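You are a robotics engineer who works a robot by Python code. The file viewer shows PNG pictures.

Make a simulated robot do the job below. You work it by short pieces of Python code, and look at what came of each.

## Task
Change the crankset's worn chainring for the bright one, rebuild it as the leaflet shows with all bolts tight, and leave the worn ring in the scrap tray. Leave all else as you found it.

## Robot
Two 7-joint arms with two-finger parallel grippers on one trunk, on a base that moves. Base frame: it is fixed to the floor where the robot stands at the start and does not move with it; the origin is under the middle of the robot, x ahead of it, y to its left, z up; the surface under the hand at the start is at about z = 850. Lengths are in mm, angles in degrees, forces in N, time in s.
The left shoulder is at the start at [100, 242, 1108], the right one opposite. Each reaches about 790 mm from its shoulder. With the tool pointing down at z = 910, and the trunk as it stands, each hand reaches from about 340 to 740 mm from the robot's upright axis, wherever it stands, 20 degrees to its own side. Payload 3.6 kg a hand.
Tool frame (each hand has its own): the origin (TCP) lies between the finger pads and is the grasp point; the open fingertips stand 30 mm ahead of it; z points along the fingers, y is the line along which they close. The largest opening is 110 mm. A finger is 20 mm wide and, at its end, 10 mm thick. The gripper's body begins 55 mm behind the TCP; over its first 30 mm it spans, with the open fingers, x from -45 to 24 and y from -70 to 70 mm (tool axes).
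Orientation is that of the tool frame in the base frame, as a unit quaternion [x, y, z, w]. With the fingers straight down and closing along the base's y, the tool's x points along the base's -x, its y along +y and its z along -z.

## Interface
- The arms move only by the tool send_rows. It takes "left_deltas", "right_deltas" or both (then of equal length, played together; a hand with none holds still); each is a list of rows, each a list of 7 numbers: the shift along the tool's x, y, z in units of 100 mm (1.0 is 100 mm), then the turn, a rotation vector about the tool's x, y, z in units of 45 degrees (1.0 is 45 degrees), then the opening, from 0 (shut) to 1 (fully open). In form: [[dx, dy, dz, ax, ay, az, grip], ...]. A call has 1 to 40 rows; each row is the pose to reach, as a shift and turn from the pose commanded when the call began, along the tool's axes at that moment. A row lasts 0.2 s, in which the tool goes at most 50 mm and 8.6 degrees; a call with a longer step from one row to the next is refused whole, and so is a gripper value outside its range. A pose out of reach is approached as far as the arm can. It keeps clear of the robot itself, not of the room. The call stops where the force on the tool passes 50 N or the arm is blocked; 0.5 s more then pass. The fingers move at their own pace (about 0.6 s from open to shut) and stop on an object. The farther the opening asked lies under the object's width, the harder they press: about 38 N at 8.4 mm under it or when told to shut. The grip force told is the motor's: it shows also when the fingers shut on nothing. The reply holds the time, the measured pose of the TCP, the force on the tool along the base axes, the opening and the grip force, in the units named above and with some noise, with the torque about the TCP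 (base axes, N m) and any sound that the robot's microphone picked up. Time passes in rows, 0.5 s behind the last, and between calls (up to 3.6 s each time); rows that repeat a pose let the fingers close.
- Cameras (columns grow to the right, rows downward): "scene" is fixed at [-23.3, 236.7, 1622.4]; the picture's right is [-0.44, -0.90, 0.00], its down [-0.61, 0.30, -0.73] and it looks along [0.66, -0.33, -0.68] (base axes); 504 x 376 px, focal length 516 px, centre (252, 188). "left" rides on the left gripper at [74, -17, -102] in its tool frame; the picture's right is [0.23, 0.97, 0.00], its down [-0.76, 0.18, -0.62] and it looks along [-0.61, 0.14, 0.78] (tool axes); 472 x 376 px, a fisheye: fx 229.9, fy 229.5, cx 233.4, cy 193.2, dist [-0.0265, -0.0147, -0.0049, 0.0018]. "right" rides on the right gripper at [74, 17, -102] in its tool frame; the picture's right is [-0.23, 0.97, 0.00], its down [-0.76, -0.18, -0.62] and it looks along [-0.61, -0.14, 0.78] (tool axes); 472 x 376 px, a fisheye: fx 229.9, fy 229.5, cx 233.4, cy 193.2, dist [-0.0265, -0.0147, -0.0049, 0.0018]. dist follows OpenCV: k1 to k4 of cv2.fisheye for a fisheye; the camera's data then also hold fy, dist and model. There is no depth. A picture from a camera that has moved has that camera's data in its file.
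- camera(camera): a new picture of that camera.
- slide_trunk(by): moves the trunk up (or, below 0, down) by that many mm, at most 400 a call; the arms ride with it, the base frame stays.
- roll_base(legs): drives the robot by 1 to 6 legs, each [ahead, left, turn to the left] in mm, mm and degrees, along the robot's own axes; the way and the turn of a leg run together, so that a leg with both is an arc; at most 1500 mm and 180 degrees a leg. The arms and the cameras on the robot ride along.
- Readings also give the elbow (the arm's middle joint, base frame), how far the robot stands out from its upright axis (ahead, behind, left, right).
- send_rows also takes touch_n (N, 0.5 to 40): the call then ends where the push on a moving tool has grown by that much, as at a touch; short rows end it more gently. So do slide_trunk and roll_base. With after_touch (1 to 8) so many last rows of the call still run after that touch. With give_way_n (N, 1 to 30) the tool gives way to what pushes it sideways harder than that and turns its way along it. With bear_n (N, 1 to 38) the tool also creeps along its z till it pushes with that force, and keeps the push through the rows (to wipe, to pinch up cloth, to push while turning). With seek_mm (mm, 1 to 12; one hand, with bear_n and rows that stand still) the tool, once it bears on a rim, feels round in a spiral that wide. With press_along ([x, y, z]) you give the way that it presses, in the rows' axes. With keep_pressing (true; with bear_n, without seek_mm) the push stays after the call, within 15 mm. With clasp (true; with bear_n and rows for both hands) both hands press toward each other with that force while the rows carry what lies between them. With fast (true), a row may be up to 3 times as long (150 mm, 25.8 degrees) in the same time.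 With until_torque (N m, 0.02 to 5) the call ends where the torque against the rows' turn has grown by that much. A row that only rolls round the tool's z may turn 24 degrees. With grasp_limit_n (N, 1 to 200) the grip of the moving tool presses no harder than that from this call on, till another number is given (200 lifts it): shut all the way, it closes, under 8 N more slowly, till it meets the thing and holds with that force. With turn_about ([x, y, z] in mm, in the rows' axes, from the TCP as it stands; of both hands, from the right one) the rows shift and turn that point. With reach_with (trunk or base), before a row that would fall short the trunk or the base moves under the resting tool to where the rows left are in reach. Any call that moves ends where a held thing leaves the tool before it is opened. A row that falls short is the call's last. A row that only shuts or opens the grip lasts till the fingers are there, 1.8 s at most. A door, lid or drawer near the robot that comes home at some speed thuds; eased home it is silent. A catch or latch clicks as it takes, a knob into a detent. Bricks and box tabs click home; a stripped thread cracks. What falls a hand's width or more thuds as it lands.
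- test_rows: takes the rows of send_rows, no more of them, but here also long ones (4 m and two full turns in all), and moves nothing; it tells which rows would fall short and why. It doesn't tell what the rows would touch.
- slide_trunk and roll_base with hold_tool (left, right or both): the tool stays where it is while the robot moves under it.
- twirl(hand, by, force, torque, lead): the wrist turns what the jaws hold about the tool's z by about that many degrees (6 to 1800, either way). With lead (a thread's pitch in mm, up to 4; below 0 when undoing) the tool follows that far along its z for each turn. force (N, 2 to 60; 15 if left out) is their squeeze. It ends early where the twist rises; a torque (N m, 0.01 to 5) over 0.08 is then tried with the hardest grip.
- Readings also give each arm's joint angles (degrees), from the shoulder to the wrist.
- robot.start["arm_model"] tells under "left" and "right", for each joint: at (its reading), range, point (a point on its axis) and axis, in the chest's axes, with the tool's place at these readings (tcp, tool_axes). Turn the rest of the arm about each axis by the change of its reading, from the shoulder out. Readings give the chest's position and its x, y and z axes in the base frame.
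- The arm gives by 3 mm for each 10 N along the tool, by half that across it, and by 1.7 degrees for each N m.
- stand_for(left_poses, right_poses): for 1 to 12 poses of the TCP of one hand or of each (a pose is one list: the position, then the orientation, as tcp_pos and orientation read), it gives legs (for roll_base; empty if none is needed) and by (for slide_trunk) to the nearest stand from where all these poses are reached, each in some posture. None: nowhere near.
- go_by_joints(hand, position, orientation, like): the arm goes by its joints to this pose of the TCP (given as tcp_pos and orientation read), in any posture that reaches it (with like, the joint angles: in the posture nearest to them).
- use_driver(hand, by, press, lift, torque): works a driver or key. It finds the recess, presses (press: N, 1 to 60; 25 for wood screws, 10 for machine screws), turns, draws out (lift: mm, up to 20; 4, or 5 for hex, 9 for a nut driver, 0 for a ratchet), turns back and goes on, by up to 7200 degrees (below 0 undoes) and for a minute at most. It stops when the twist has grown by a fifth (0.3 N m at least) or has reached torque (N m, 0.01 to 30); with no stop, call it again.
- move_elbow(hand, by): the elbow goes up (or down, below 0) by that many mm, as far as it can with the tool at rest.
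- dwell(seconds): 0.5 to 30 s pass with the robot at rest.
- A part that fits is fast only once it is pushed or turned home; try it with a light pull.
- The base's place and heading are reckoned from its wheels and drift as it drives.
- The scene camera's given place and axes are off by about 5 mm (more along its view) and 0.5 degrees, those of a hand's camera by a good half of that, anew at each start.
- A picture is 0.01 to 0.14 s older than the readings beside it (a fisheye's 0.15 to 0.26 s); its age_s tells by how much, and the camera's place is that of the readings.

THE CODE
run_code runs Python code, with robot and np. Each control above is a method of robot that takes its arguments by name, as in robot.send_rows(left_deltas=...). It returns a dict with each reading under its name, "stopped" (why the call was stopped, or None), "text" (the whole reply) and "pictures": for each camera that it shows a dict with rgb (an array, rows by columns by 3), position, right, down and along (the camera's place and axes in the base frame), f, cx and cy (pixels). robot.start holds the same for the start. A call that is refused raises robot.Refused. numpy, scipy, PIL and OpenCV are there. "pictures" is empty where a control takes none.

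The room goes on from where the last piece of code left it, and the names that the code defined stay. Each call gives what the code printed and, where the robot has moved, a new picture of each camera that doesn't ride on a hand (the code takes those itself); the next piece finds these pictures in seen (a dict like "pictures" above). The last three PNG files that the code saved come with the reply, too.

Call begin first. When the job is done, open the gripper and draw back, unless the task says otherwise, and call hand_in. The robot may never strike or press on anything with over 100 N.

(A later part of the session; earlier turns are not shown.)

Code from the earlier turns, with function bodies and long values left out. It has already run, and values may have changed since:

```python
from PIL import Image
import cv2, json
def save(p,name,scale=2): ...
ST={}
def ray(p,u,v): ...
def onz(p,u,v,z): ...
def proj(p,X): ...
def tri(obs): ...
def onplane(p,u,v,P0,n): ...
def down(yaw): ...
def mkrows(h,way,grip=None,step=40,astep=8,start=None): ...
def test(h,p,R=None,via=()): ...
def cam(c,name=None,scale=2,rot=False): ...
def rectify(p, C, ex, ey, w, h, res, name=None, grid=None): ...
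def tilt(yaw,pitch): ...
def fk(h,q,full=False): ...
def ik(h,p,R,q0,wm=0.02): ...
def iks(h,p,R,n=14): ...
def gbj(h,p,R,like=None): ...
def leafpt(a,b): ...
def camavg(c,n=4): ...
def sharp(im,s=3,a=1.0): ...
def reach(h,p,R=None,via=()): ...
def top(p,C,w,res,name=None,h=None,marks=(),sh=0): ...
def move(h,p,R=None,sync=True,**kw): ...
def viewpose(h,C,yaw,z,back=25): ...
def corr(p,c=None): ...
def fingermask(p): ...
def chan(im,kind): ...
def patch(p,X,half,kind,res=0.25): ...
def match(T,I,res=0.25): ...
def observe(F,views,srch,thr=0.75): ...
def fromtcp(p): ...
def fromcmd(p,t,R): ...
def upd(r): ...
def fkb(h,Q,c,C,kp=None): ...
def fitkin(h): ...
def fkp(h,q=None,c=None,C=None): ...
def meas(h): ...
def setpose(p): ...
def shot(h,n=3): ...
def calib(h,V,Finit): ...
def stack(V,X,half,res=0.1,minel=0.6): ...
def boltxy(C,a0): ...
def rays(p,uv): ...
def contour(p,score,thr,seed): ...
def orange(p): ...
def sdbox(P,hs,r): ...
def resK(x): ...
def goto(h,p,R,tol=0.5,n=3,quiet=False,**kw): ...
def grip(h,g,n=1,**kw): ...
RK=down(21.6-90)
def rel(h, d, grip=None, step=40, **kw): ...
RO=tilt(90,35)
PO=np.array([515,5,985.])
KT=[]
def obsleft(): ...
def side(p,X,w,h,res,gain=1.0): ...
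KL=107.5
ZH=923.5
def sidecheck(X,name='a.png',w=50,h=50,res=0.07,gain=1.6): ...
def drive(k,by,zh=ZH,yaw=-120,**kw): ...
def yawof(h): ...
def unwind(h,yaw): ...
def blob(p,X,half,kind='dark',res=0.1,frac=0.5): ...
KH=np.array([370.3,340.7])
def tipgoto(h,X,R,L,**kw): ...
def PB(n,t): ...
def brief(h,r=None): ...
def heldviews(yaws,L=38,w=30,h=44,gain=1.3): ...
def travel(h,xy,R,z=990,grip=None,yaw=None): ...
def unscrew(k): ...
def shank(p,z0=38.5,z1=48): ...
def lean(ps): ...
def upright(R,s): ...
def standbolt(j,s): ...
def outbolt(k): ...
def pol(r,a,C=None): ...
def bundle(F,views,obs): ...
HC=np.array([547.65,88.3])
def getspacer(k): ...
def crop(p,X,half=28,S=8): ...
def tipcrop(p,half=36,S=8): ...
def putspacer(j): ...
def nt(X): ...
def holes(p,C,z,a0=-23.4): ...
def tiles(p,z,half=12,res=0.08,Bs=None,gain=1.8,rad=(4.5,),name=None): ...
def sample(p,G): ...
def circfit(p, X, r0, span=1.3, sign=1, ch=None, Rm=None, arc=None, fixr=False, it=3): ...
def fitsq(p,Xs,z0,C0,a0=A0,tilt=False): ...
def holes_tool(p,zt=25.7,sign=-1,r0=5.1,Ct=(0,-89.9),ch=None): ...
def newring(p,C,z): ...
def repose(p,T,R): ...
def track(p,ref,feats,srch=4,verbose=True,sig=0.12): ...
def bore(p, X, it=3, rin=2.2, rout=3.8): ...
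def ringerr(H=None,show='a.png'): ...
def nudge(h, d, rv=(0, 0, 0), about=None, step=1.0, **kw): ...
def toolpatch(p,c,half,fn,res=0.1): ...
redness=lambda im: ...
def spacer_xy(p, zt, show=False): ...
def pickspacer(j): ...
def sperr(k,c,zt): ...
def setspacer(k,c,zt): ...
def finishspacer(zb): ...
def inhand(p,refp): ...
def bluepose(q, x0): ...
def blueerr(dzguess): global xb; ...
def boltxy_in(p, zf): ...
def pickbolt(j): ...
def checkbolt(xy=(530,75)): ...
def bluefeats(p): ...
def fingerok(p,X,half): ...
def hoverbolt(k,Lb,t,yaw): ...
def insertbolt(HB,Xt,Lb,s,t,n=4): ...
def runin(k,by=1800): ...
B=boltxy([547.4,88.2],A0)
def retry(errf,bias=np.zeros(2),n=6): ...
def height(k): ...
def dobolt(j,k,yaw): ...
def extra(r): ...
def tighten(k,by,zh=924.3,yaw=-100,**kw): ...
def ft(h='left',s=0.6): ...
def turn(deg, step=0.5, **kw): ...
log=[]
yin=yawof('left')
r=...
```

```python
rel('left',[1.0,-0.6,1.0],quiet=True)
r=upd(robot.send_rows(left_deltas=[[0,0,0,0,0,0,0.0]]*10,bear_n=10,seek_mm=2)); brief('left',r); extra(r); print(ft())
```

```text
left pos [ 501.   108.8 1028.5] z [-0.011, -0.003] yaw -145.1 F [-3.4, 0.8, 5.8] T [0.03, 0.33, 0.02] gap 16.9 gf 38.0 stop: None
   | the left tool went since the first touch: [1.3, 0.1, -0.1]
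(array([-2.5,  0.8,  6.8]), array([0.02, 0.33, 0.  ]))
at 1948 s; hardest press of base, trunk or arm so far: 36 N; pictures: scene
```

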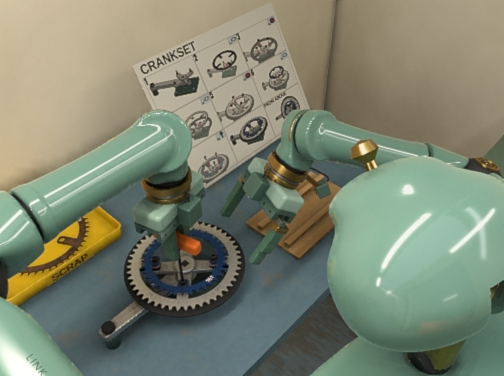

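```python
def centre(n=3,fz=None):
    for i in range(n):
        F_,T_=ft()
        f=np.array([-T_[1],T_[0]])/0.108   # side force at the tip, from the torque
        dz=0 if fz is None else -(fz-F_[2])*0.3
        if np.linalg.norm(f)<0.9 and abs(dz)<0.8: break
        rel('left',[0.45*f[0],0.45*f[1],dz],quiet=True,hold=1)
    F_,T_=ft(); print('centred',F_,T_,meas('left')[0]); return F_,T_
centre(3,16)
for i in range(14):
    r=turn(2.0,step=1); extra(r); F_,T_=ft(s=0.5); print(round(yawof('left'),1),F_,T_[2],r['left_torque'][2],round(meas('left')[0][2],1),ST['left_finger_gap'])
    if T_[2]>0.7 or (i>6 and T_[2]<0.15): break
```

```text
centred [ 0.1 -0.3 15. ] [-0.08  0.01  0.  ] [ 499.96  110.01 1026.94]
-146.5 [-0.5 -0.5 15.3] 0.09 0.06 1027.7 16.9
-148.5 [ 0.7  0.  13.6] 0.0 0.02 1027.1 16.9
-150.2 [-0.4  0.7 13.6] 0.1 0.08 1027.2 16.9
-152.3 [-0.7 -0.6 14.8] 0.14 0.17 1027.4 16.9
-154.2 [ 0.6  0.  16.5] 0.2 0.31 1027.8 16.9
-156.1 [ 1.4 -0.6 13.2] 0.2 0.32 1027.4 16.9
-158.1 [-1.6 -0.3 14. ] 0.22 0.3 1027.3 16.9
-160.0 [-0.3 -1.1 13.9] 0.26 0.28 1027.3 16.9
-162.1 [-0.4 -0.7 15.9] 0.26 0.28 1027.3 16.9
-164.0 [-1.6  0.2 13.2] 0.23 0.35 1027.4 16.9
-166.0 [-2.  -1.5 15.7] 0.25 0.35 1028.0 16.9
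-168.0 [-2.4 -0.3 14.1] 0.26 0.37 1027.7 16.9
-170.1 [-0.1 -0.7 13.9] 0.22 0.37 1027.3 16.9
-172.1 [-0.8  1.3 15.2] 0.22 0.26 1027.4 17.0
at 1970 s; hardest press of base, trunk or arm so far: 36 N; pictures: scene
```

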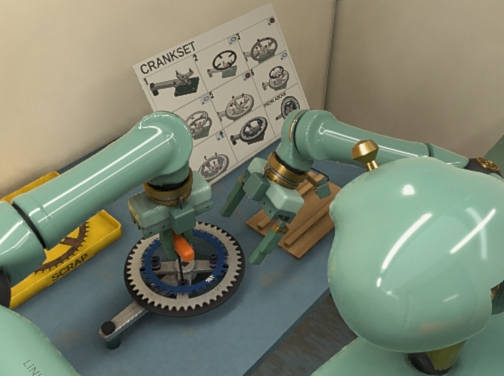

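```python
for i in range(14):
    r=turn(-2.0,step=1); extra(r); F_,T_=ft(s=0.5); print(round(yawof('left'),1),F_,T_[2],r['left_torque'][2],round(meas('left')[0][2],1))
    if T_[2]<-0.06 or r['left_torque'][2]<-0.09: break
```

```text
-170.5 [-1.1 -0.7 13.7] 0.19 -0.06 1027.6
-168.4 [ 0.1 -1.3 15.8] 0.16 0.02 1027.3
-166.4 [-2.4  0.  13.9] 0.2 0.03 1027.3
-164.5 [-1.1 -0.5 13.6] 0.12 -0.1 1027.6
at 1974 s; hardest press of base, trunk or arm so far: 36 N; pictures: scene
```

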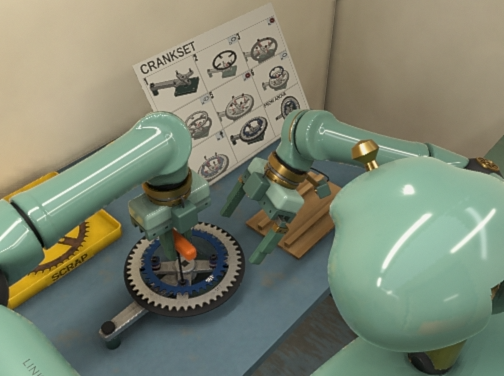

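```python
for i in range(12):
    r=turn(-2.0,step=0.7); extra(r); F_,T_=ft(s=0.8); print(round(yawof('left'),1),F_,T_[2],r['left_torque'][2],round(meas('left')[0][2],1))
    if T_[2]<0.025: break
```

```text
-162.2 [-0.5  0.8 13.7] 0.12 0.03 1027.2
-160.3 [-1.8 -0.9 13.7] 0.03 -0.03 1027.3
-158.5 [-0.6  0.8 14.7] 0.03 -0.05 1027.5
-156.6 [ 0.5  1.1 14.2] -0.02 -0.01 1027.2
at 1981 s; hardest press of base, trunk or arm so far: 36 N; pictures: scene
```

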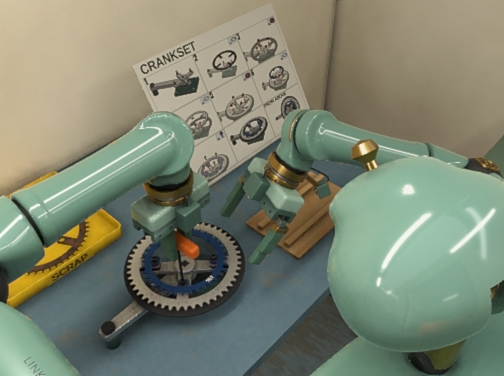

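```python
def backoff(verbose=False):
    for i in range(20):
        F_,T_=ft(s=0.8)
        if verbose: print('    ',round(yawof('left'),1),T_[2])
        if T_[2]<0.045: break
        r=turn(-(3.0 if T_[2]>0.15 else 1.5),step=1); extra(r)
    return yawof('left')
def pull(deg=22,step=3,lim=0.55):
    y0=yawof('left'); r=turn(deg,step=step,until_torque=lim); extra(r); y1=yawof('left'); t1=r['left_torque'][2]
    F_,T_=ft(s=0.5); y2=backoff()
    print('from %.1f to %.1f torque %.2f then %.2f; free again at %.1f'%(y0,y1,t1,T_[2],y2),'stop:',r['stopped'],F_)
    return y0,y1,y2
centre(2,15)
pull(); pull();
```

```text
centred [-0.2  0.5 13.7] [ 0.05 -0.04  0.01] [ 499.7   109.35 1027.23]
from -156.5 to -177.7 torque 0.34 then 0.20; free again at -170.9 stop: None [-0.3  0.2 14.1]
from -170.9 to -192.1 torque 0.42 then 0.30; free again at -182.5 stop: None [-0.2 -2.  16.9]
at 2004 s; hardest press of base, trunk or arm so far: 36 N; pictures: scene
```

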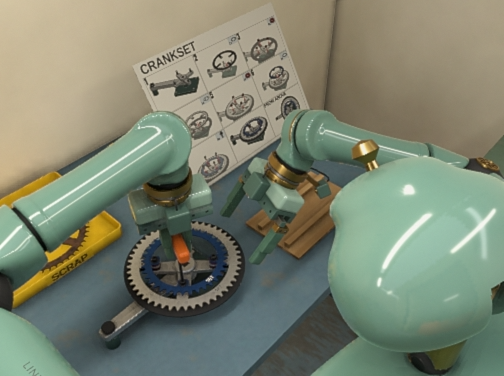

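```python
for i in range(3):
    centre(2,15); y0,y1,y2=pull(20,3,0.55)
    if y0-y2<3: break
```

```text
centred [ 0.6 -1.3 15.3] [-0.1  -0.01  0.01] [ 500.02  110.06 1027.77]
from -182.5 to -201.6 torque 0.34 then 0.23; free again at -192.2 stop: None [-1.1 -1.1 14.4]
centred [-0.8  0.1 13.4] [ 0.03 -0.01  0.04] [ 500.12  110.11 1027.45]
from -192.1 to -211.3 torque 0.30 then 0.26; free again at -200.3 stop: None [-0.5  0.9 15.7]
centred [ 0.9 -0.2 14.6] [ 0.08 -0.04  0.04] [ 500.14  109.38 1027.42]
from -200.2 to -219.1 torque 0.39 then 0.25; free again at -208.0 stop: None [ 1.6 -1.1 13.6]
at 2043 s; hardest press of base, trunk or arm so far: 36 N; pictures: scene
```

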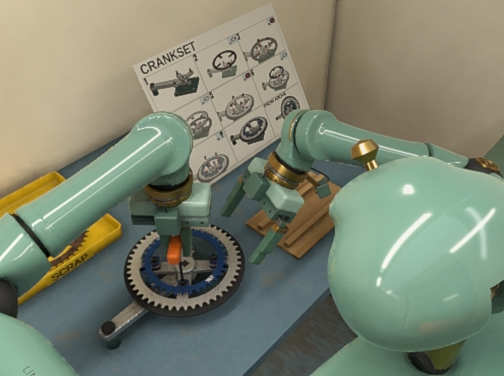

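```python
def keyout():
    backoff(); turn(-3.0,step=1); centre(2,1)
    for i in range(4):
        r=rel('left',[0,0,12],step=1,touch_n=7,quiet=True); F_,T_=ft()
        if F_[2]>-3 and meas('left')[0][2]>1034: return True
        print('stuck',F_,T_); rel('left',[0,0,0.3*F_[2]],quiet=True); turn(-2.5 if T_[2]>0 else 2.5,step=1); centre(2,0)
    raise RuntimeError('key stuck')
keyout()
move('right',[545,-85,990],RO,quiet=True)
def tighten(k,by,zh=924.3,yaw=-100,press=10,**kw):
    unwind('left',yaw); R=down(yaw); off=R.apply([0,0.6,0])
    goto('left',[B[k][0]-off[0],B[k][1]-off[1],zh+18+KL],R,tol=1.5,quiet=True,n=1)
    goto('left',[B[k][0]-off[0],B[k][1]-off[1],zh+5.5+KL],R,step=15,tol=0.8,quiet=True)
    r=upd(robot.use_driver(hand='left',by=by,press=press,lift=5,**kw)); brief('left',r); extra(r); print('clock',r['clock'],'elbow',r['left_elbow'])
    return r
r=tighten(0,720,zh=925)
```

```text
centred [-1.6  0.2  3.3] [0.   0.09 0.  ] [ 500.43  107.95 1028.06]
left pos [ 593.7   68.2 1028. ] z [0.01, -0.001] yaw -94.3 F [-0.2, -0.2, 2.0] T [0.01, 0.09, 0.07] gap 16.9 gf 37.9 stop: the twist has grown
   | turned: 180.0 | stopped: the twist has grown
clock 2103.3 elbow [398.4, 280.0, 1171.8]
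at 2103 s; hardest press of base, trunk or arm so far: 36 N; pictures: scene
```

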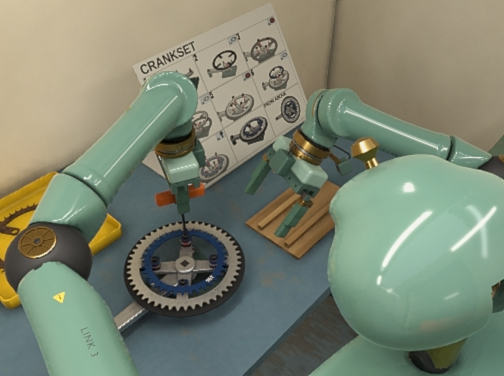

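```python
keyout()
r=tighten(1,720,zh=924.5); keyout()
r=tighten(3,720,zh=924.5)
```

```text
centred [-0.7 -0.8  2.2] [-0.06  0.01  0.04] [ 593.77   68.31 1028.12]
left pos [ 594.4   68.4 1027.8] z [0.004, 0.001] yaw -88.1 F [0.4, -0.7, -2.1] T [-0.05, 0.05, 0.03] gap 16.9 gf 37.4 stop: touch in row 5 (
stuck [-0.3  2.  -1.2] [0.12 0.11 0.07]
centred [-1.  -0.5 -0.3] [-0.03  0.13  0.01] [ 593.25   68.   1028.66]
left pos [ 593.2   68.5 1030.1] z [0.014, 0.004] yaw -85.8 F [-0.4, 1.8, 0.2] T [0.04, 0.05, 0.03] gap 16.9 gf 37.4 stop: touch in row 6 (
stuck [0.3 1.1 1. ] [ 0.02 -0.02  0.01]
centred [ 0.2  0.2 -1.4] [-0.05  0.    0.03] [ 593.72   68.54 1030.09]
left pos [ 568.4  136.1 1027.4] z [-0.006, 0.002] yaw -91.9 F [0.1, 0.3, 2.1] T [-0.02, 0.03, 0.03] gap 16.9 gf 38.4 stop: the twist has grown
   | turned: 219.0 | stopped: the twist has grown
clock 2161.6 elbow [380.4, 352.5, 1186.1]
centred [-0.4  0.   1.7] [0.01 0.07 0.02] [ 568.85  135.43 1027.43]
left pos [ 527.1   39.7 1027.5] z [0.002, -0.004] yaw -252.2 F [0.9, -3.3, 1.9] T [-0.06, -0.03, -0.03] gap 17.0 gf 38.1 stop: the twist has grown
   | turned: 141.0 | stopped: the twist has grown
clock 2199.4 elbow [405.2, 276.5, 1101.9]
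at 2199 s; hardest press of base, trunk or arm so far: 36 N; pictures: scene
```

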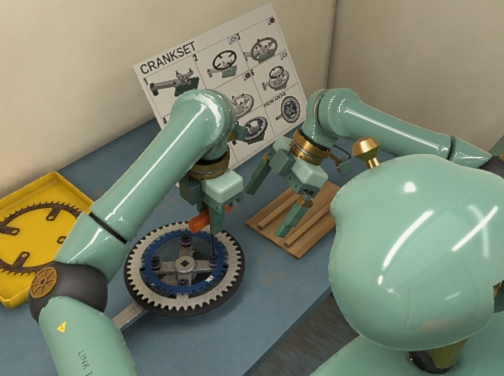

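```python
def seat(k,yaw):
    R=down(yaw); off=R.apply([0,0.6,0]); unwind('left',yaw)
    goto('left',[B[k][0]-off[0],B[k][1]-off[1],1045],R,tol=1.5,quiet=True,n=1)
    goto('left',[B[k][0]-off[0],B[k][1]-off[1],1034],R,tol=0.6,quiet=True,step=10)
    r=rel('left',[0,0,-8],step=0.6,touch_n=5,quiet=True)
    if meas('left')[0][2]>1029.6:
        r=upd(robot.send_rows(left_deltas=[[0,0,0,0,0,0,0.0]]*10,bear_n=10,seek_mm=2)); brief('left',r); extra(r)
    F_,T_=centre(3,14)
    return meas('left')[0][2]<1029.3
def snug(total=70,step=6,n=10):
    # first take up the play
    for i in range(12):
        turn(2.0,step=1); F_,T_=ft(s=0.5)
        if T_[2]>0.08: break
    ys=yawof('left')+2
    for i in range(n):
        y0,y1,y2=pull(20,step,0.55)
        if ys-y2>=total-4 or y0-y2<3: break
        if i%2==1: centre(2,14)
    print('advance',ys-y2); return ys-y2
yfree=backoff()+3; keyout()
ok=seat(3,yfree+180); print(ok)
if ok: adv3=snug()
```

```text
centred [-0.2 -0.6 -1.6] [-0.04  0.01  0.02] [ 527.76   39.87 1027.2 ]
left pos [ 528.6   38.5 1030.6] z [-0.002, 0.007] yaw -40.4 F [0.8, 0.6, -0.3] T [-0.01, 0.0, -0.01] gap 16.9 gf 37.8 stop: touch in row 11 
left pos [ 527.9   40.9 1027.1] z [-0.009, 0.003] yaw -39.4 F [-0.3, 3.7, 9.1] T [0.4, 0.05, 0.0] gap 16.9 gf 37.4 stop: None
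   | the left tool went since the first touch: [-0.1, 2.2, -3.6]
centred [ 0.   1.  14.1] [ 0.08 -0.01  0.  ] [ 527.32   41.96 1027.47]
True
from -46.2 to -65.3 torque 0.37 then 0.27; free again at -48.2 stop: None [ 0.1  0.3 13.7]
advance 3.9980516624802434
at 2278 s; hardest press of base, trunk or arm so far: 36 N; pictures: scene
```

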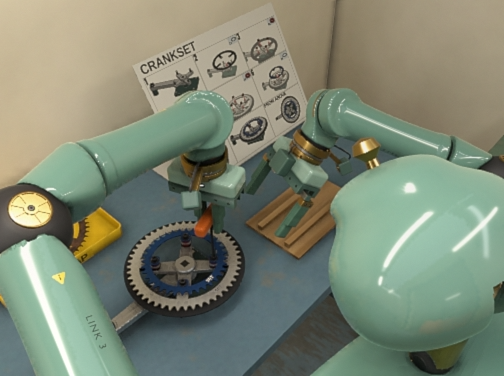

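```python
for i in range(3):
    y0,y1,y2=pull(20,3,0.55)
    centre(2,14)
```

```text
from -48.2 to -67.4 torque 0.40 then 0.23; free again at -55.0 stop: None [ 0.4  0.3 13.1]
centred [ 1.6 -1.3 11.7] [ 0.   -0.09  0.03] [ 526.96   40.81 1027.35]
from -55.0 to -68.0 torque 0.17 then 0.26; free again at -50.4 stop: stopped in row 6 (left hand): the torque grew by the amount asked; the commanded pose is now the measured one [-0.9 -1.4  1.6]
centred [ 0.7 -0.1 10.6] [ 0.03 -0.02  0.11] [ 525.43   40.1  1027.02]
from -50.2 to -69.4 torque 0.46 then 0.22; free again at -58.3 stop: None [ 1.  -1.7  9. ]
centred [ 0.4 -1.3 11.8] [-0.07 -0.04  0.02] [ 526.63   41.28 1026.89]
at 2326 s; hardest press of base, trunk or arm so far: 36 N; pictures: scene
```

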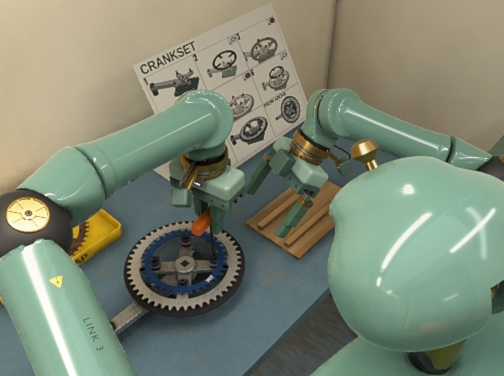

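```python
keyout()
def snug(n=9):
    for i in range(14):
        turn(2.0,step=1); F_,T_=ft(s=0.5)
        if T_[2]>0.08: break
    ys=yawof('left')+2; adv=[]
    for i in range(n):
        y0,y1,y2=pull(20,3,0.55); adv.append(y0-y2)
        if len(adv)>=2 and np.mean(adv[-2:])<5.5: break
        if y2<-235: break
        if i%2==1: centre(2,14)
    print('advance',ys-y2,np.round(adv,1)); return ys-y2
def seat2(k,yaw):
    if seat(k,yaw): return True
    for dy in(20,40):
        rel('left',[0,0,8],step=2,quiet=True)
        if seat(k,yaw+dy): return True
    return False
ok=seat2(1,-88+60); print(ok)
if ok: adv1=snug()
```

```text
centred [ 0.6 -0.5  3.3] [-0.07 -0.05  0.01] [ 526.66   42.46 1027.73]
left pos [ 566.6  135.8 1030.8] z [0.009, 0.0] yaw -28.0 F [1.3, -0.8, 0.2] T [0.01, 0.0, 0.01] gap 16.9 gf 38.3 stop: touch in row 11 
left pos [ 568.   135.4 1028.5] z [-0.002, -0.003] yaw -27.8 F [-1.5, -1.0, 7.7] T [-0.14, 0.06, 0.0] gap 16.9 gf 38.0 stop: None
   | the left tool went since the first touch: [0.8, 0.7, -2.2]
centred [-0.5  0.8 13.3] [0.05 0.07 0.03] [ 568.1   135.94 1027.33]
True
from -28.6 to -47.8 torque 0.37 then 0.24; free again at -41.3 stop: None [ 0.5  1.4 10.7]
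from -41.3 to -60.2 torque 0.39 then 0.27; free again at -53.9 stop: None [ 2.  -0.6 11.4]
centred [ 0.9  0.4 12.4] [0.06 0.01 0.06] [ 567.07  135.29 1027.38]
from -53.9 to -72.8 torque 0.33 then 0.23; free again at -64.9 stop: None [ 0.8  0.5 12.7]
from -64.9 to -84.1 torque 0.33 then 0.19; free again at -75.6 stop: None [ 1.6  1.2 12. ]
centred [ 1.4 -0.4 11.8] [-0.05 -0.04  0.06] [ 568.47  136.32 1027.3 ]
from -75.6 to -94.9 torque 0.43 then 0.18; free again at -82.3 stop: None [ 1.7 -0.6 11.3]
from -82.3 to -101.2 torque 0.51 then 0.18; free again at -90.2 stop: None [ 1.4  0.3 12.9]
centred [ 0.9 -0.5 13.3] [ 0.   -0.04  0.04] [ 567.    136.29 1026.88]
from -90.2 to -108.8 torque 0.11 then 0.23; free again at -97.0 stop: stopped in row 7 (left hand): the torque grew by the amount asked; the commanded pose is now the measured one [-2.2  0.   0.7]
from -97.0 to -104.3 torque 0.14 then 0.22; free again at -97.0 stop: stopped in row 4 (left hand): the torque grew by the amount asked; the commanded pose is now the measured one [-2.6 -0.2 -1.1]
advance 70.3867040250125 [12.8 12.5 11.  10.7  6.6  7.9  6.7 -0. ]
at 2447 s; hardest press of base, trunk or arm so far: 36 N; pictures: scene
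```

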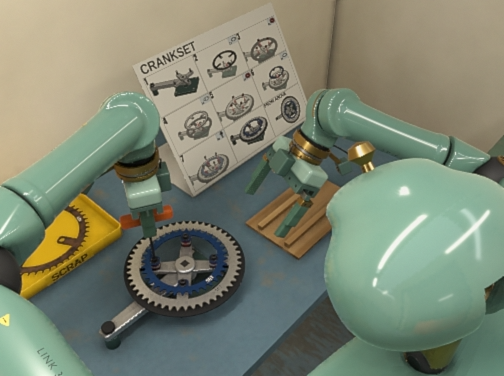

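```python
keyout()
ok=seat2(0,-86+60); print(ok)
if ok: adv0=snug(12)
```

```text
centred [ 0.6 -0.8 -0.7] [-0.08 -0.03  0.02] [ 568.36  136.28 1027.53]
left pos [ 593.4   67.3 1029.4] z [0.007, 0.003] yaw -25.9 F [1.1, 0.4, 0.2] T [0.07, -0.08, -0.03] gap 16.9 gf 38.1 stop: touch in row 14 
centred [ 0.2  1.1 13.1] [0.11 0.03 0.09] [ 594.56   68.01 1028.66]
True
from -27.5 to -47.4 torque 0.26 then 0.16; free again at -43.2 stop: None [ 0.7  1.4 13.3]
from -43.2 to -62.9 torque 0.26 then 0.20; free again at -58.9 stop: None [ 0.1  0.9 11.1]
centred [-0.4  0.4 13.5] [-0.01  0.06  0.02] [ 595.14   67.77 1026.53]
from -58.9 to -77.9 torque 0.34 then 0.22; free again at -73.0 stop: None [ 0.2  1.8 13.1]
from -73.0 to -92.1 torque 0.36 then 0.21; free again at -86.9 stop: None [ 1.4 -1.9 12. ]
centred [-0.3 -0.6 13.1] [-0.02 -0.07  0.06] [ 595.37   68.31 1026.19]
from -86.9 to -104.7 torque 0.06 then 0.22; free again at -97.4 stop: stopped in row 7 (left hand): the torque grew by the amount asked; the commanded pose is now the measured one [0.4 0.1 1.7]
from -97.4 to -104.5 torque 0.12 then 0.23; free again at -93.8 stop: stopped in row 4 (left hand): the torque grew by the amount asked; the commanded pose is now the measured one [-2.2 -0.4 -1.4]
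advance 68.29595001020711 [15.6 15.7 14.1 13.9 10.5 -3.6]
at 2522 s; hardest press of base, trunk or arm so far: 36 N; pictures: scene
```

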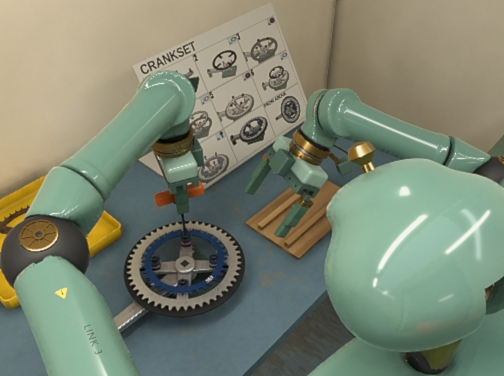

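```python
adv=[]
for i in range(8):
    centre(2,14)
    y0,y1,y2=pull(20,3,0.7); adv.append(y0-y2)
    if len(adv)>=2 and np.mean(adv[-2:])<7.5 and y0-y1>17: break
print(np.round(adv,1))
```

```text
centred [-0.2  1.4 10.9] [0.07 0.1  0.02] [ 594.68   68.07 1026.67]
from -93.8 to -112.5 torque 0.46 then 0.09; free again at -95.9 stop: None [ 1.1 -0.9 11.5]
centred [ 0.2  0.5 12.8] [ 0.05 -0.04  0.03] [ 594.35   67.96 1026.82]
from -95.9 to -115.5 torque 0.15 then 0.02; free again at -115.8 stop: None [ 0.9 -1.7 14.2]
centred [ 5.3 -0.2 13.1] [-0.06 -0.06 -0.03] [ 594.5    68.73 1027.42]
from -115.9 to -135.4 torque 0.02 then 0.02; free again at -135.8 stop: None [ 1.9 -0.6 12.4]
centred [ 0.5 -0.3 13.4] [ 0.02  0.07 -0.08] [ 594.69   68.27 1026.11]
from -136.0 to -155.5 torque 0.08 then 0.06; free again at -155.5 stop: None [ 0.7 -0.6 14.7]
centred [-0.1  0.5 15.1] [0.03 0.03 0.05] [ 595.12   68.67 1026.5 ]
from -155.5 to -171.4 torque -0.04 then 0.10; free again at -156.2 stop: stopped in row 7 (left hand): the torque grew by the amount asked; the commanded pose is now the measured one [1.2 0.1 2. ]
centred [ 0.2  1.  11.2] [0.07 0.08 0.04] [ 594.15   68.39 1026.25]
from -156.2 to -171.9 torque -0.03 then 0.07; free again at -154.9 stop: stopped in row 7 (left hand): the torque grew by the amount asked; the commanded pose is now the measured one [ 0.6 -2.5  1.9]
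centred [-0.3  0.  12.4] [0.02 0.09 0.  ] [ 595.     69.64 1027.66]
from -155.0 to -173.5 torque 0.47 then 0.08; free again at -174.8 stop: None [-2.7  1.2 11.4]
centred [ 2.7 -0.6 13.7] [ 0.    0.09 -0.04] [ 595.77   69.11 1027.62]
from -175.1 to -194.9 torque 0.05 then 0.03; free again at -195.0 stop: None [-1.3 -1.7 15.5]
[ 2.1 20.  19.9 19.5  0.7 -1.2 19.9 19.9]
at 2609 s; hardest press of base, trunk or arm so far: 36 N; pictures: scene
```

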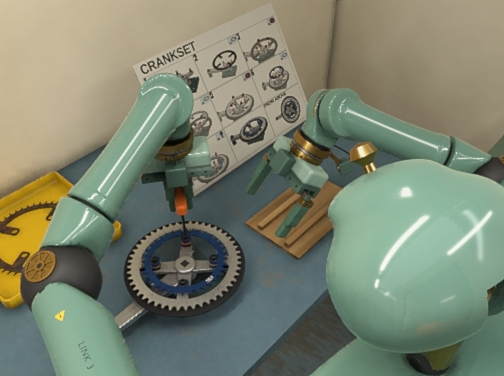

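```python
for i in range(8):
    if yawof('left')<-209: break
    r=turn(2.0,step=1); extra(r); F_,T_=ft(s=0.5); print(round(yawof('left'),1),T_[2])
turn(2.0,step=1)
keyout(); brief('left')
rel('left',[0,0,15],quiet=True,step=8)
p=shot('left',5); tiles(p,924.3,10,0.065,gain=2.2,rad=(),name='a.png'); save(p,'b.png',2.5)
```

```text
-197.0 0.01
-199.2 0.02
-200.9 0.05
-203.0 0.03
-205.1 0.03
-206.7 0.08
-209.2 0.05
centred [ 1.3 -1.   3.9] [-0.12 -0.09 -0.03] [ 594.22   67.58 1026.87]
left pos [ 594.3   67.4 1037.6] z [0.011, -0.006] yaw -208.2 F [0.1, 0.3, -1.1] T [0.01, 0.01, 0.03] gap 16.9 gf 38.4 stop: None
at 2627 s; hardest press of base, trunk or arm so far: 36 N; pictures: scene, a.png, b.png
```

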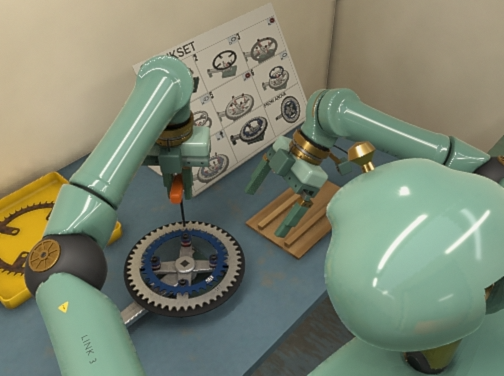

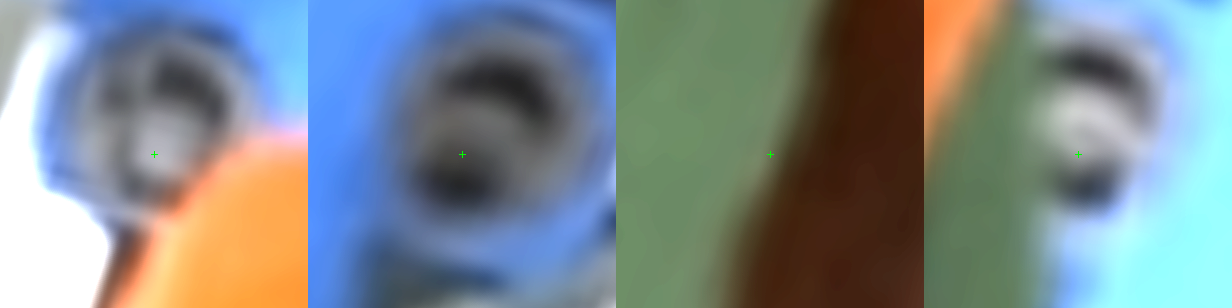

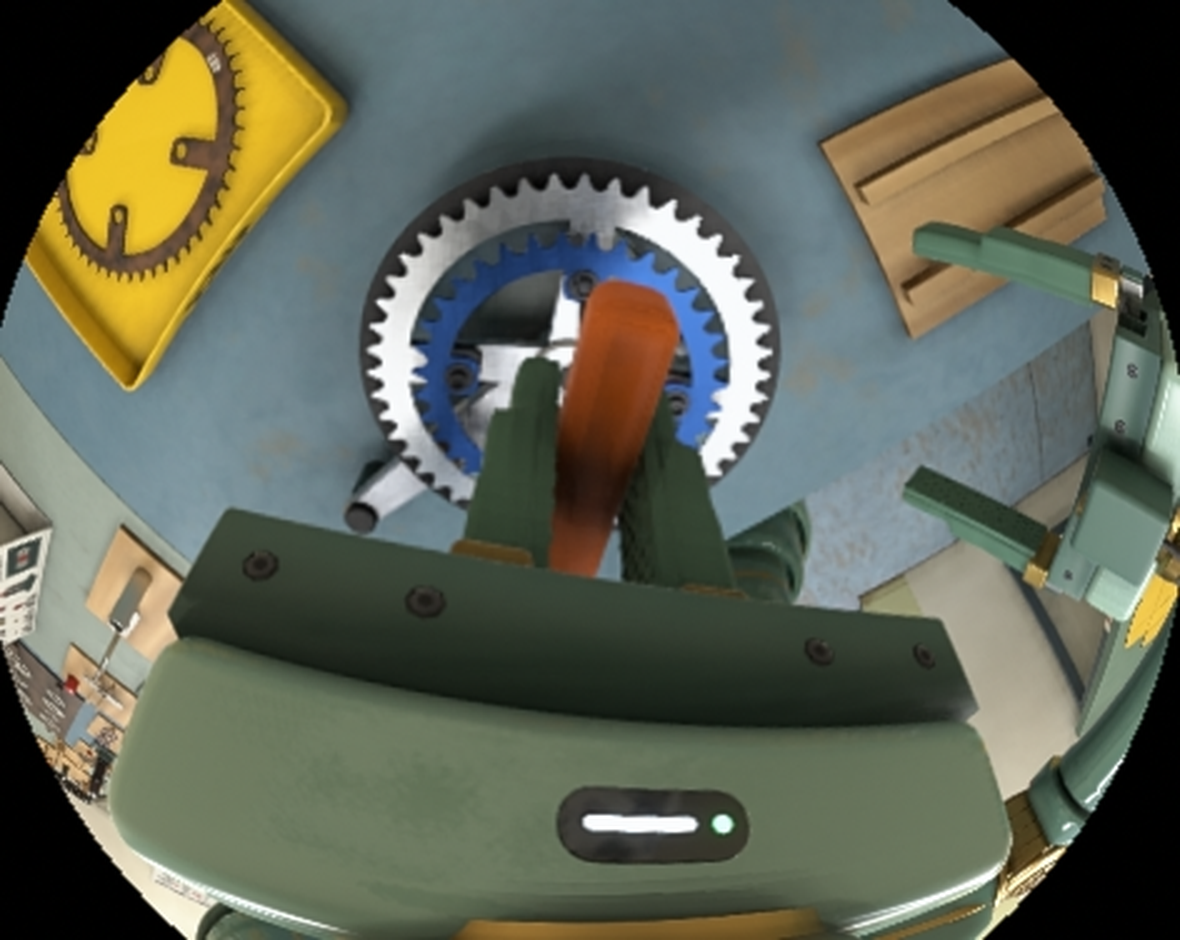

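```python
def contact(maxn=12):
    for i in range(maxn):
        F_,T_=ft(s=0.6)
        if T_[2]>0.075: break
        r=turn(1.5,step=0.75); extra(r)
    return yawof('left')
def tohard(n=9,deg=14):
    centre(2,14); yc=contact(16); hist=[yc]
    for i in range(n):
        r=turn(deg,step=3,until_torque=0.55); extra(r); y1=yawof('left'); t1=r['left_torque'][2]; st=bool(r['stopped'])
        ft(s=0.5)
        # back toward the last contact, till the twist is gone
        for j in range(14):
            turn(-1.5,step=0.75); F_,T_=ft(s=0.9)
            if (T_[2]<0.03 and y1-yawof('left')<-7) or yawof('left')>yc+1.5: break
        centre(2,14); y2=contact(8); print('pull to %.1f T %.2f stop %s; contact %.1f -> %.1f'%(y1,t1,st,yc,y2)); yc=y2; hist.append(yc)
        if len(hist)>=3 and hist[-3]-hist[-1]<3.5: break
        if yc<-230: break
    return hist
_centre=centre
def centre(n=3,fz=None):
    for i in range(n):
        F_,T_=ft(); f=np.array([-T_[1],T_[0]])/0.108; dz=0 if fz is None else -(fz-F_[2])*0.3
        if np.linalg.norm(f)<0.9 and abs(dz)<0.8: break
        rel('left',[0.45*f[0],0.45*f[1],dz],quiet=True,hold=1)
    return ft()
ok=seat2(2,-203+180); print(ok,meas('left')[0])
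if ok: h2=tohard()
```

```text
left pos [ 499.2  108.2 1030.9] z [-0.002, 0.008] yaw -22.7 F [-0.6, -0.2, -0.9] T [0.0, 0.03, -0.02] gap 16.9 gf 37.4 stop: touch in row 12 
left pos [ 497.1  108.4 1027.2] z [0.001, -0.002] yaw -22.5 F [0.9, 1.2, 6.8] T [0.09, -0.07, -0.02] gap 16.9 gf 38.2 stop: None
   | the left tool went since the first touch: [-1.7, 0.3, -3.5]
True [ 498.12  109.42 1026.42]
pull to -40.3 T 0.37 stop False; contact -27.0 -> -33.4
pull to -46.8 T 0.37 stop False; contact -33.4 -> -39.9
pull to -52.8 T 0.48 stop False; contact -39.9 -> -40.5
pull to -48.2 T 0.15 stop True; contact -40.5 -> -40.5
at 2747 s; hardest press of base, trunk or arm so far: 36 N; pictures: scene
```

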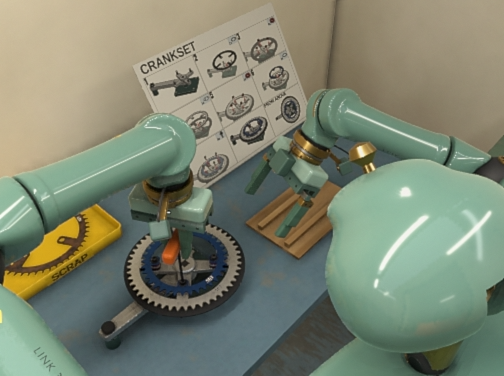

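```python
F_,T_=centre(2,10); Tm,Rm=meas('left'); KOFF=Rm.inv().apply(np.r_[B[2],0]-np.r_[(Tm+Rm.apply([0,0,KL]))[:2],0])[:2]; print('tip offset',KOFF)
keyout()
def seat(k,yaw):
    R=down(yaw); off=R.apply([*KOFF,0]); unwind('left',yaw)
    goto('left',[B[k][0]-off[0],B[k][1]-off[1],1045],R,tol=1.5,quiet=True,n=1)
    goto('left',[B[k][0]-off[0],B[k][1]-off[1],1034],R,tol=0.6,quiet=True,step=10)
    r=rel('left',[0,0,-8],step=0.6,touch_n=5,quiet=True)
    if meas('left')[0][2]>1028.6:
        r=upd(robot.send_rows(left_deltas=[[0,0,0,0,0,0,0.0]]*10,bear_n=10,seek_mm=2)); brief('left',r); extra(r)
    F_,T_=centre(3,14)
    return meas('left')[0][2]<1028.6
ok=seat2(3,-52); print(ok,meas('left')[0])
if ok: h3=tohard(); keyout()
ok=seat2(1,-92+60); print(ok,meas('left')[0])
if ok: h1=tohard(); keyout()
```

```text
tip offset [0.07 0.94]
True [ 525.37   40.33 1026.43]
pull to -72.1 T 0.42 stop False; contact -59.1 -> -60.8
pull to -74.9 T 0.32 stop False; contact -60.8 -> -60.0
left pos [ 567.6  133.3 1030.2] z [-0.0, 0.008] yaw -31.7 F [-0.2, -0.1, -0.5] T [-0.01, -0.02, 0.01] gap 16.9 gf 38.0 stop: touch in row 12 
left pos [ 567.5  134.9 1026.8] z [0.004, 0.006] yaw -32.4 F [-2.7, 2.2, 7.5] T [0.28, 0.23, 0.08] gap 16.9 gf 38.3 stop: None
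   | the left tool went since the first touch: [0.5, 1.8, -3.6]
True [ 566.69  136.74 1026.48]
pull to -44.0 T 0.06 stop True; contact -37.5 -> -39.1
pull to -52.5 T 0.45 stop False; contact -39.1 -> -37.2
at 2911 s; hardest press of base, trunk or arm so far: 36 N; pictures: scene
```

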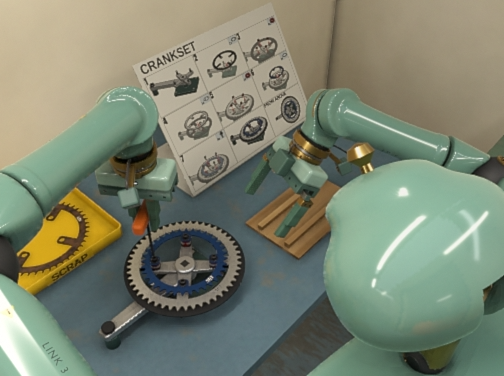

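```python
ok=seat2(0,-30); print(ok,meas('left')[0])
if ok: h0=tohard(); keyout()
rel('left',[0,0,25],step=8,quiet=True)
move('right',PO+[0,-25,0],RO,quiet=True)
goto('left',[B[2][0],B[2][1],1065],down(-68.4),tol=1.5,n=1)
KT3=[obsleft()]
for yw in(-158.4,-248.4,-158.4,-68.4):
    move('left',[B[2][0],B[2][1],1065],down(yw),quiet=True); KT3.append(obsleft())
o=[shank(p,90,105) for p in KT3]; A=np.array([[e[0],e[1],1] for e,a,b in o])
ko=np.linalg.lstsq(A,[b for e,a,b in o],rcond=None)[0]; kl=np.linalg.lstsq(A,[a for e,a,b in o],rcond=None)[0]; print('offset at 97',ko,'lean',np.degrees(kl),[round(b,2) for e,a,b in o])
ims=[]
for p in KT3:
    T,R=p['L']; X=T+R.apply([0,0,100]); im,ex=side(p,X,24,50,0.1,1.5); cv2.line(im,(120,0),(120,500),(0,255,0),1); cv2.line(im,(0,250),(240,250),(0,255,0),1); ims.append(im)
Image.fromarray(np.hstack(ims)).save('a.png')
```

```text
True [ 595.33   68.5  1026.58]
pull to -48.7 T 0.43 stop False; contact -35.4 -> -37.8
pull to -44.6 T 0.10 stop True; contact -37.8 -> -38.2
left pos [ 499.1  108.9 1064.2] z [0.001, -0.0] yaw -68.7 F [-0.3, 0.4, 0.6] T [0.01, -0.01, 0.02] gap 16.9 gf 38.1 stop: None
offset at 97 [0.29 0.18 0.4 ] lean [ 0.01 -0.39 -0.75] [np.float64(0.41), np.float64(0.57), np.float64(0.35), np.float64(0.9), np.float64(0.5)]
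at 2996 s; hardest press of base, trunk or arm so far: 36 N; pictures: scene, a.png
```

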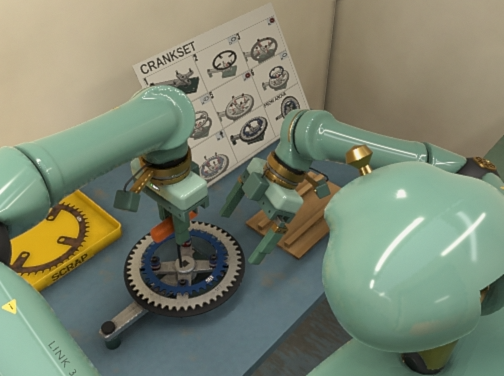

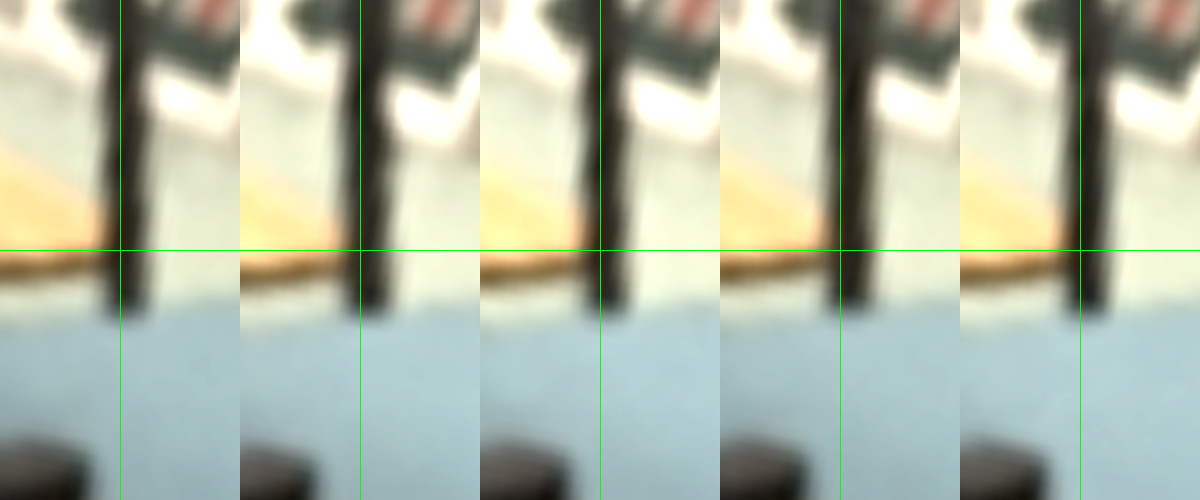

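```python
KL=105.5
goto('left',[371,341,1065],RK,tol=1.5,n=1,quiet=True)
p=shot('left'); hb=blob(p,[370.3,340.7,896],9); print(hb)
off=RK.apply([0.3,0.2,0])
tipgoto('left',[KH[0]-off[0],KH[1]-off[1],902],RK,KL,step=20)
r=rel('left',[0,0,-16],step=1.5,touch_n=3)
pm,Rm=meas('left'); print('tip',pm+Rm.apply([0,0,KL]))
if pm[2]-KL<890:
    r=rel('left',[0,0,-33],step=2,touch_n=4); pm,Rm=meas('left'); print('tip',pm+Rm.apply([0,0,KL]))
```

```text
(array([370.94, 339.18, 896.  ]), np.float64(6.074412070844801))
left pos [ 370.9  340.5 1007.6] z [-0.004, 0.002] yaw -68.7 F [-0.3, 0.1, -0.6] T [-0.01, 0.04, -0.03] gap 16.9 gf 38.0 stop: None
left pos [ 368.2  340.1 1001.2] z [0.01, 0.005] yaw -68.6 F [0.2, 0.3, 0.9] T [-0.01, -0.1, 0.02] gap 16.9 gf 38.1 stop: touch in row 6 (
tip [369.22 340.65 895.7 ]
at 3003 s; hardest press of base, trunk or arm so far: 36 N; pictures: scene
```

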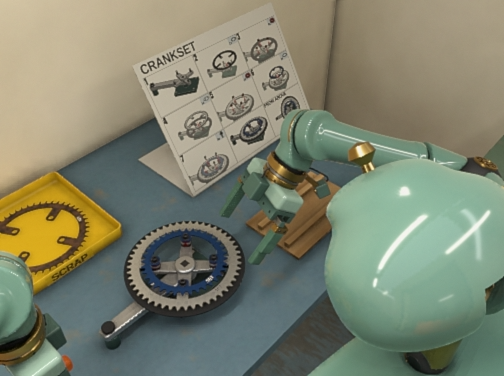

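```python
KH2=np.array([370.5,340.2])
for i in range(4):
    tipgoto('left',[KH2[0]-off[0],KH2[1]-off[1],898],RK,KL,step=5,tol=0.5)
    r=rel('left',[0,0,-12],step=1,touch_n=3)
    pm,Rm=meas('left'); print('tip',pm+Rm.apply([0,0,KL]))
    if pm[2]-KL<893: break
if pm[2]-KL<893:
    r=rel('left',[0,0,-(pm[2]-KL-853)],step=2,touch_n=4); pm,Rm=meas('left'); print('tip',pm+Rm.apply([0,0,KL]))
```

```text
left pos [ 370.1  339.9 1002.7] z [-0.003, -0.001] yaw -68.4 F [0.9, 0.9, -0.7] T [0.0, -0.02, 0.02] gap 16.9 gf 37.9 stop: None
left pos [370.6 339.9 992.3] z [-0.001, -0.002] yaw -68.4 F [1.2, -0.1, -1.2] T [0.03, 0.02, 0.01] gap 16.9 gf 38.1 stop: None
tip [370.49 339.72 886.82]
left pos [369.8 340.  964.4] z [0.005, -0.004] yaw -68.4 F [0.1, 0.6, -1.0] T [0.02, 0.01, -0.01] gap 16.9 gf 37.8 stop: touch in row 16 
tip [370.34 339.58 858.94]
at 3011 s; hardest press of base, trunk or arm so far: 36 N; pictures: scene
```

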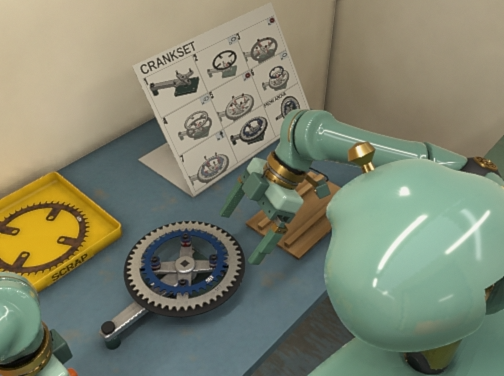

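```python
grip('left',0.4,3)
rel('left',[0,0,75],step=15)
p=shot('left'); save(p,'c.png',1.6)
pr=shot('right',5)
a=side(KT[0],np.r_[HC,912],230,90,0.18,1.3)[0]; b=side(pr,np.r_[HC,912],230,90,0.18,1.3)[0]; Image.fromarray(np.vstack([a,b])).save('b.png')
move('right',[500,-230,1100],down(20),quiet=True,via=[(np.array([515,-120,1050]),RO)])
tp,R=viewpose('left',HC,-68,1010,35)
move('left',[tp[0],tp[1],1040],R,quiet=True,grip=1.0); move('left',tp,R,quiet=True,hold=1)
p=shot('left',5); top(corr(p),[*HC,914],250,0.22,'a.png',sh=4);
```

```text
left pos [370.  339.6 964. ] z [0.004, -0.005] yaw -68.4 F [1.5, 0.2, -0.2] T [-0.03, -0.01, -0.03] gap 44.1 gf 0.1 stop: None
left pos [ 370.4  339.  1039.2] z [0.006, -0.004] yaw -68.4 F [0.3, -0.4, -0.7] T [0.04, 0.0, 0.0] gap 44.1 gf 0.1 stop: None
at 3021 s; hardest press of base, trunk or arm so far: 36 N; pictures: scene, c.png, b.png, a.png
```

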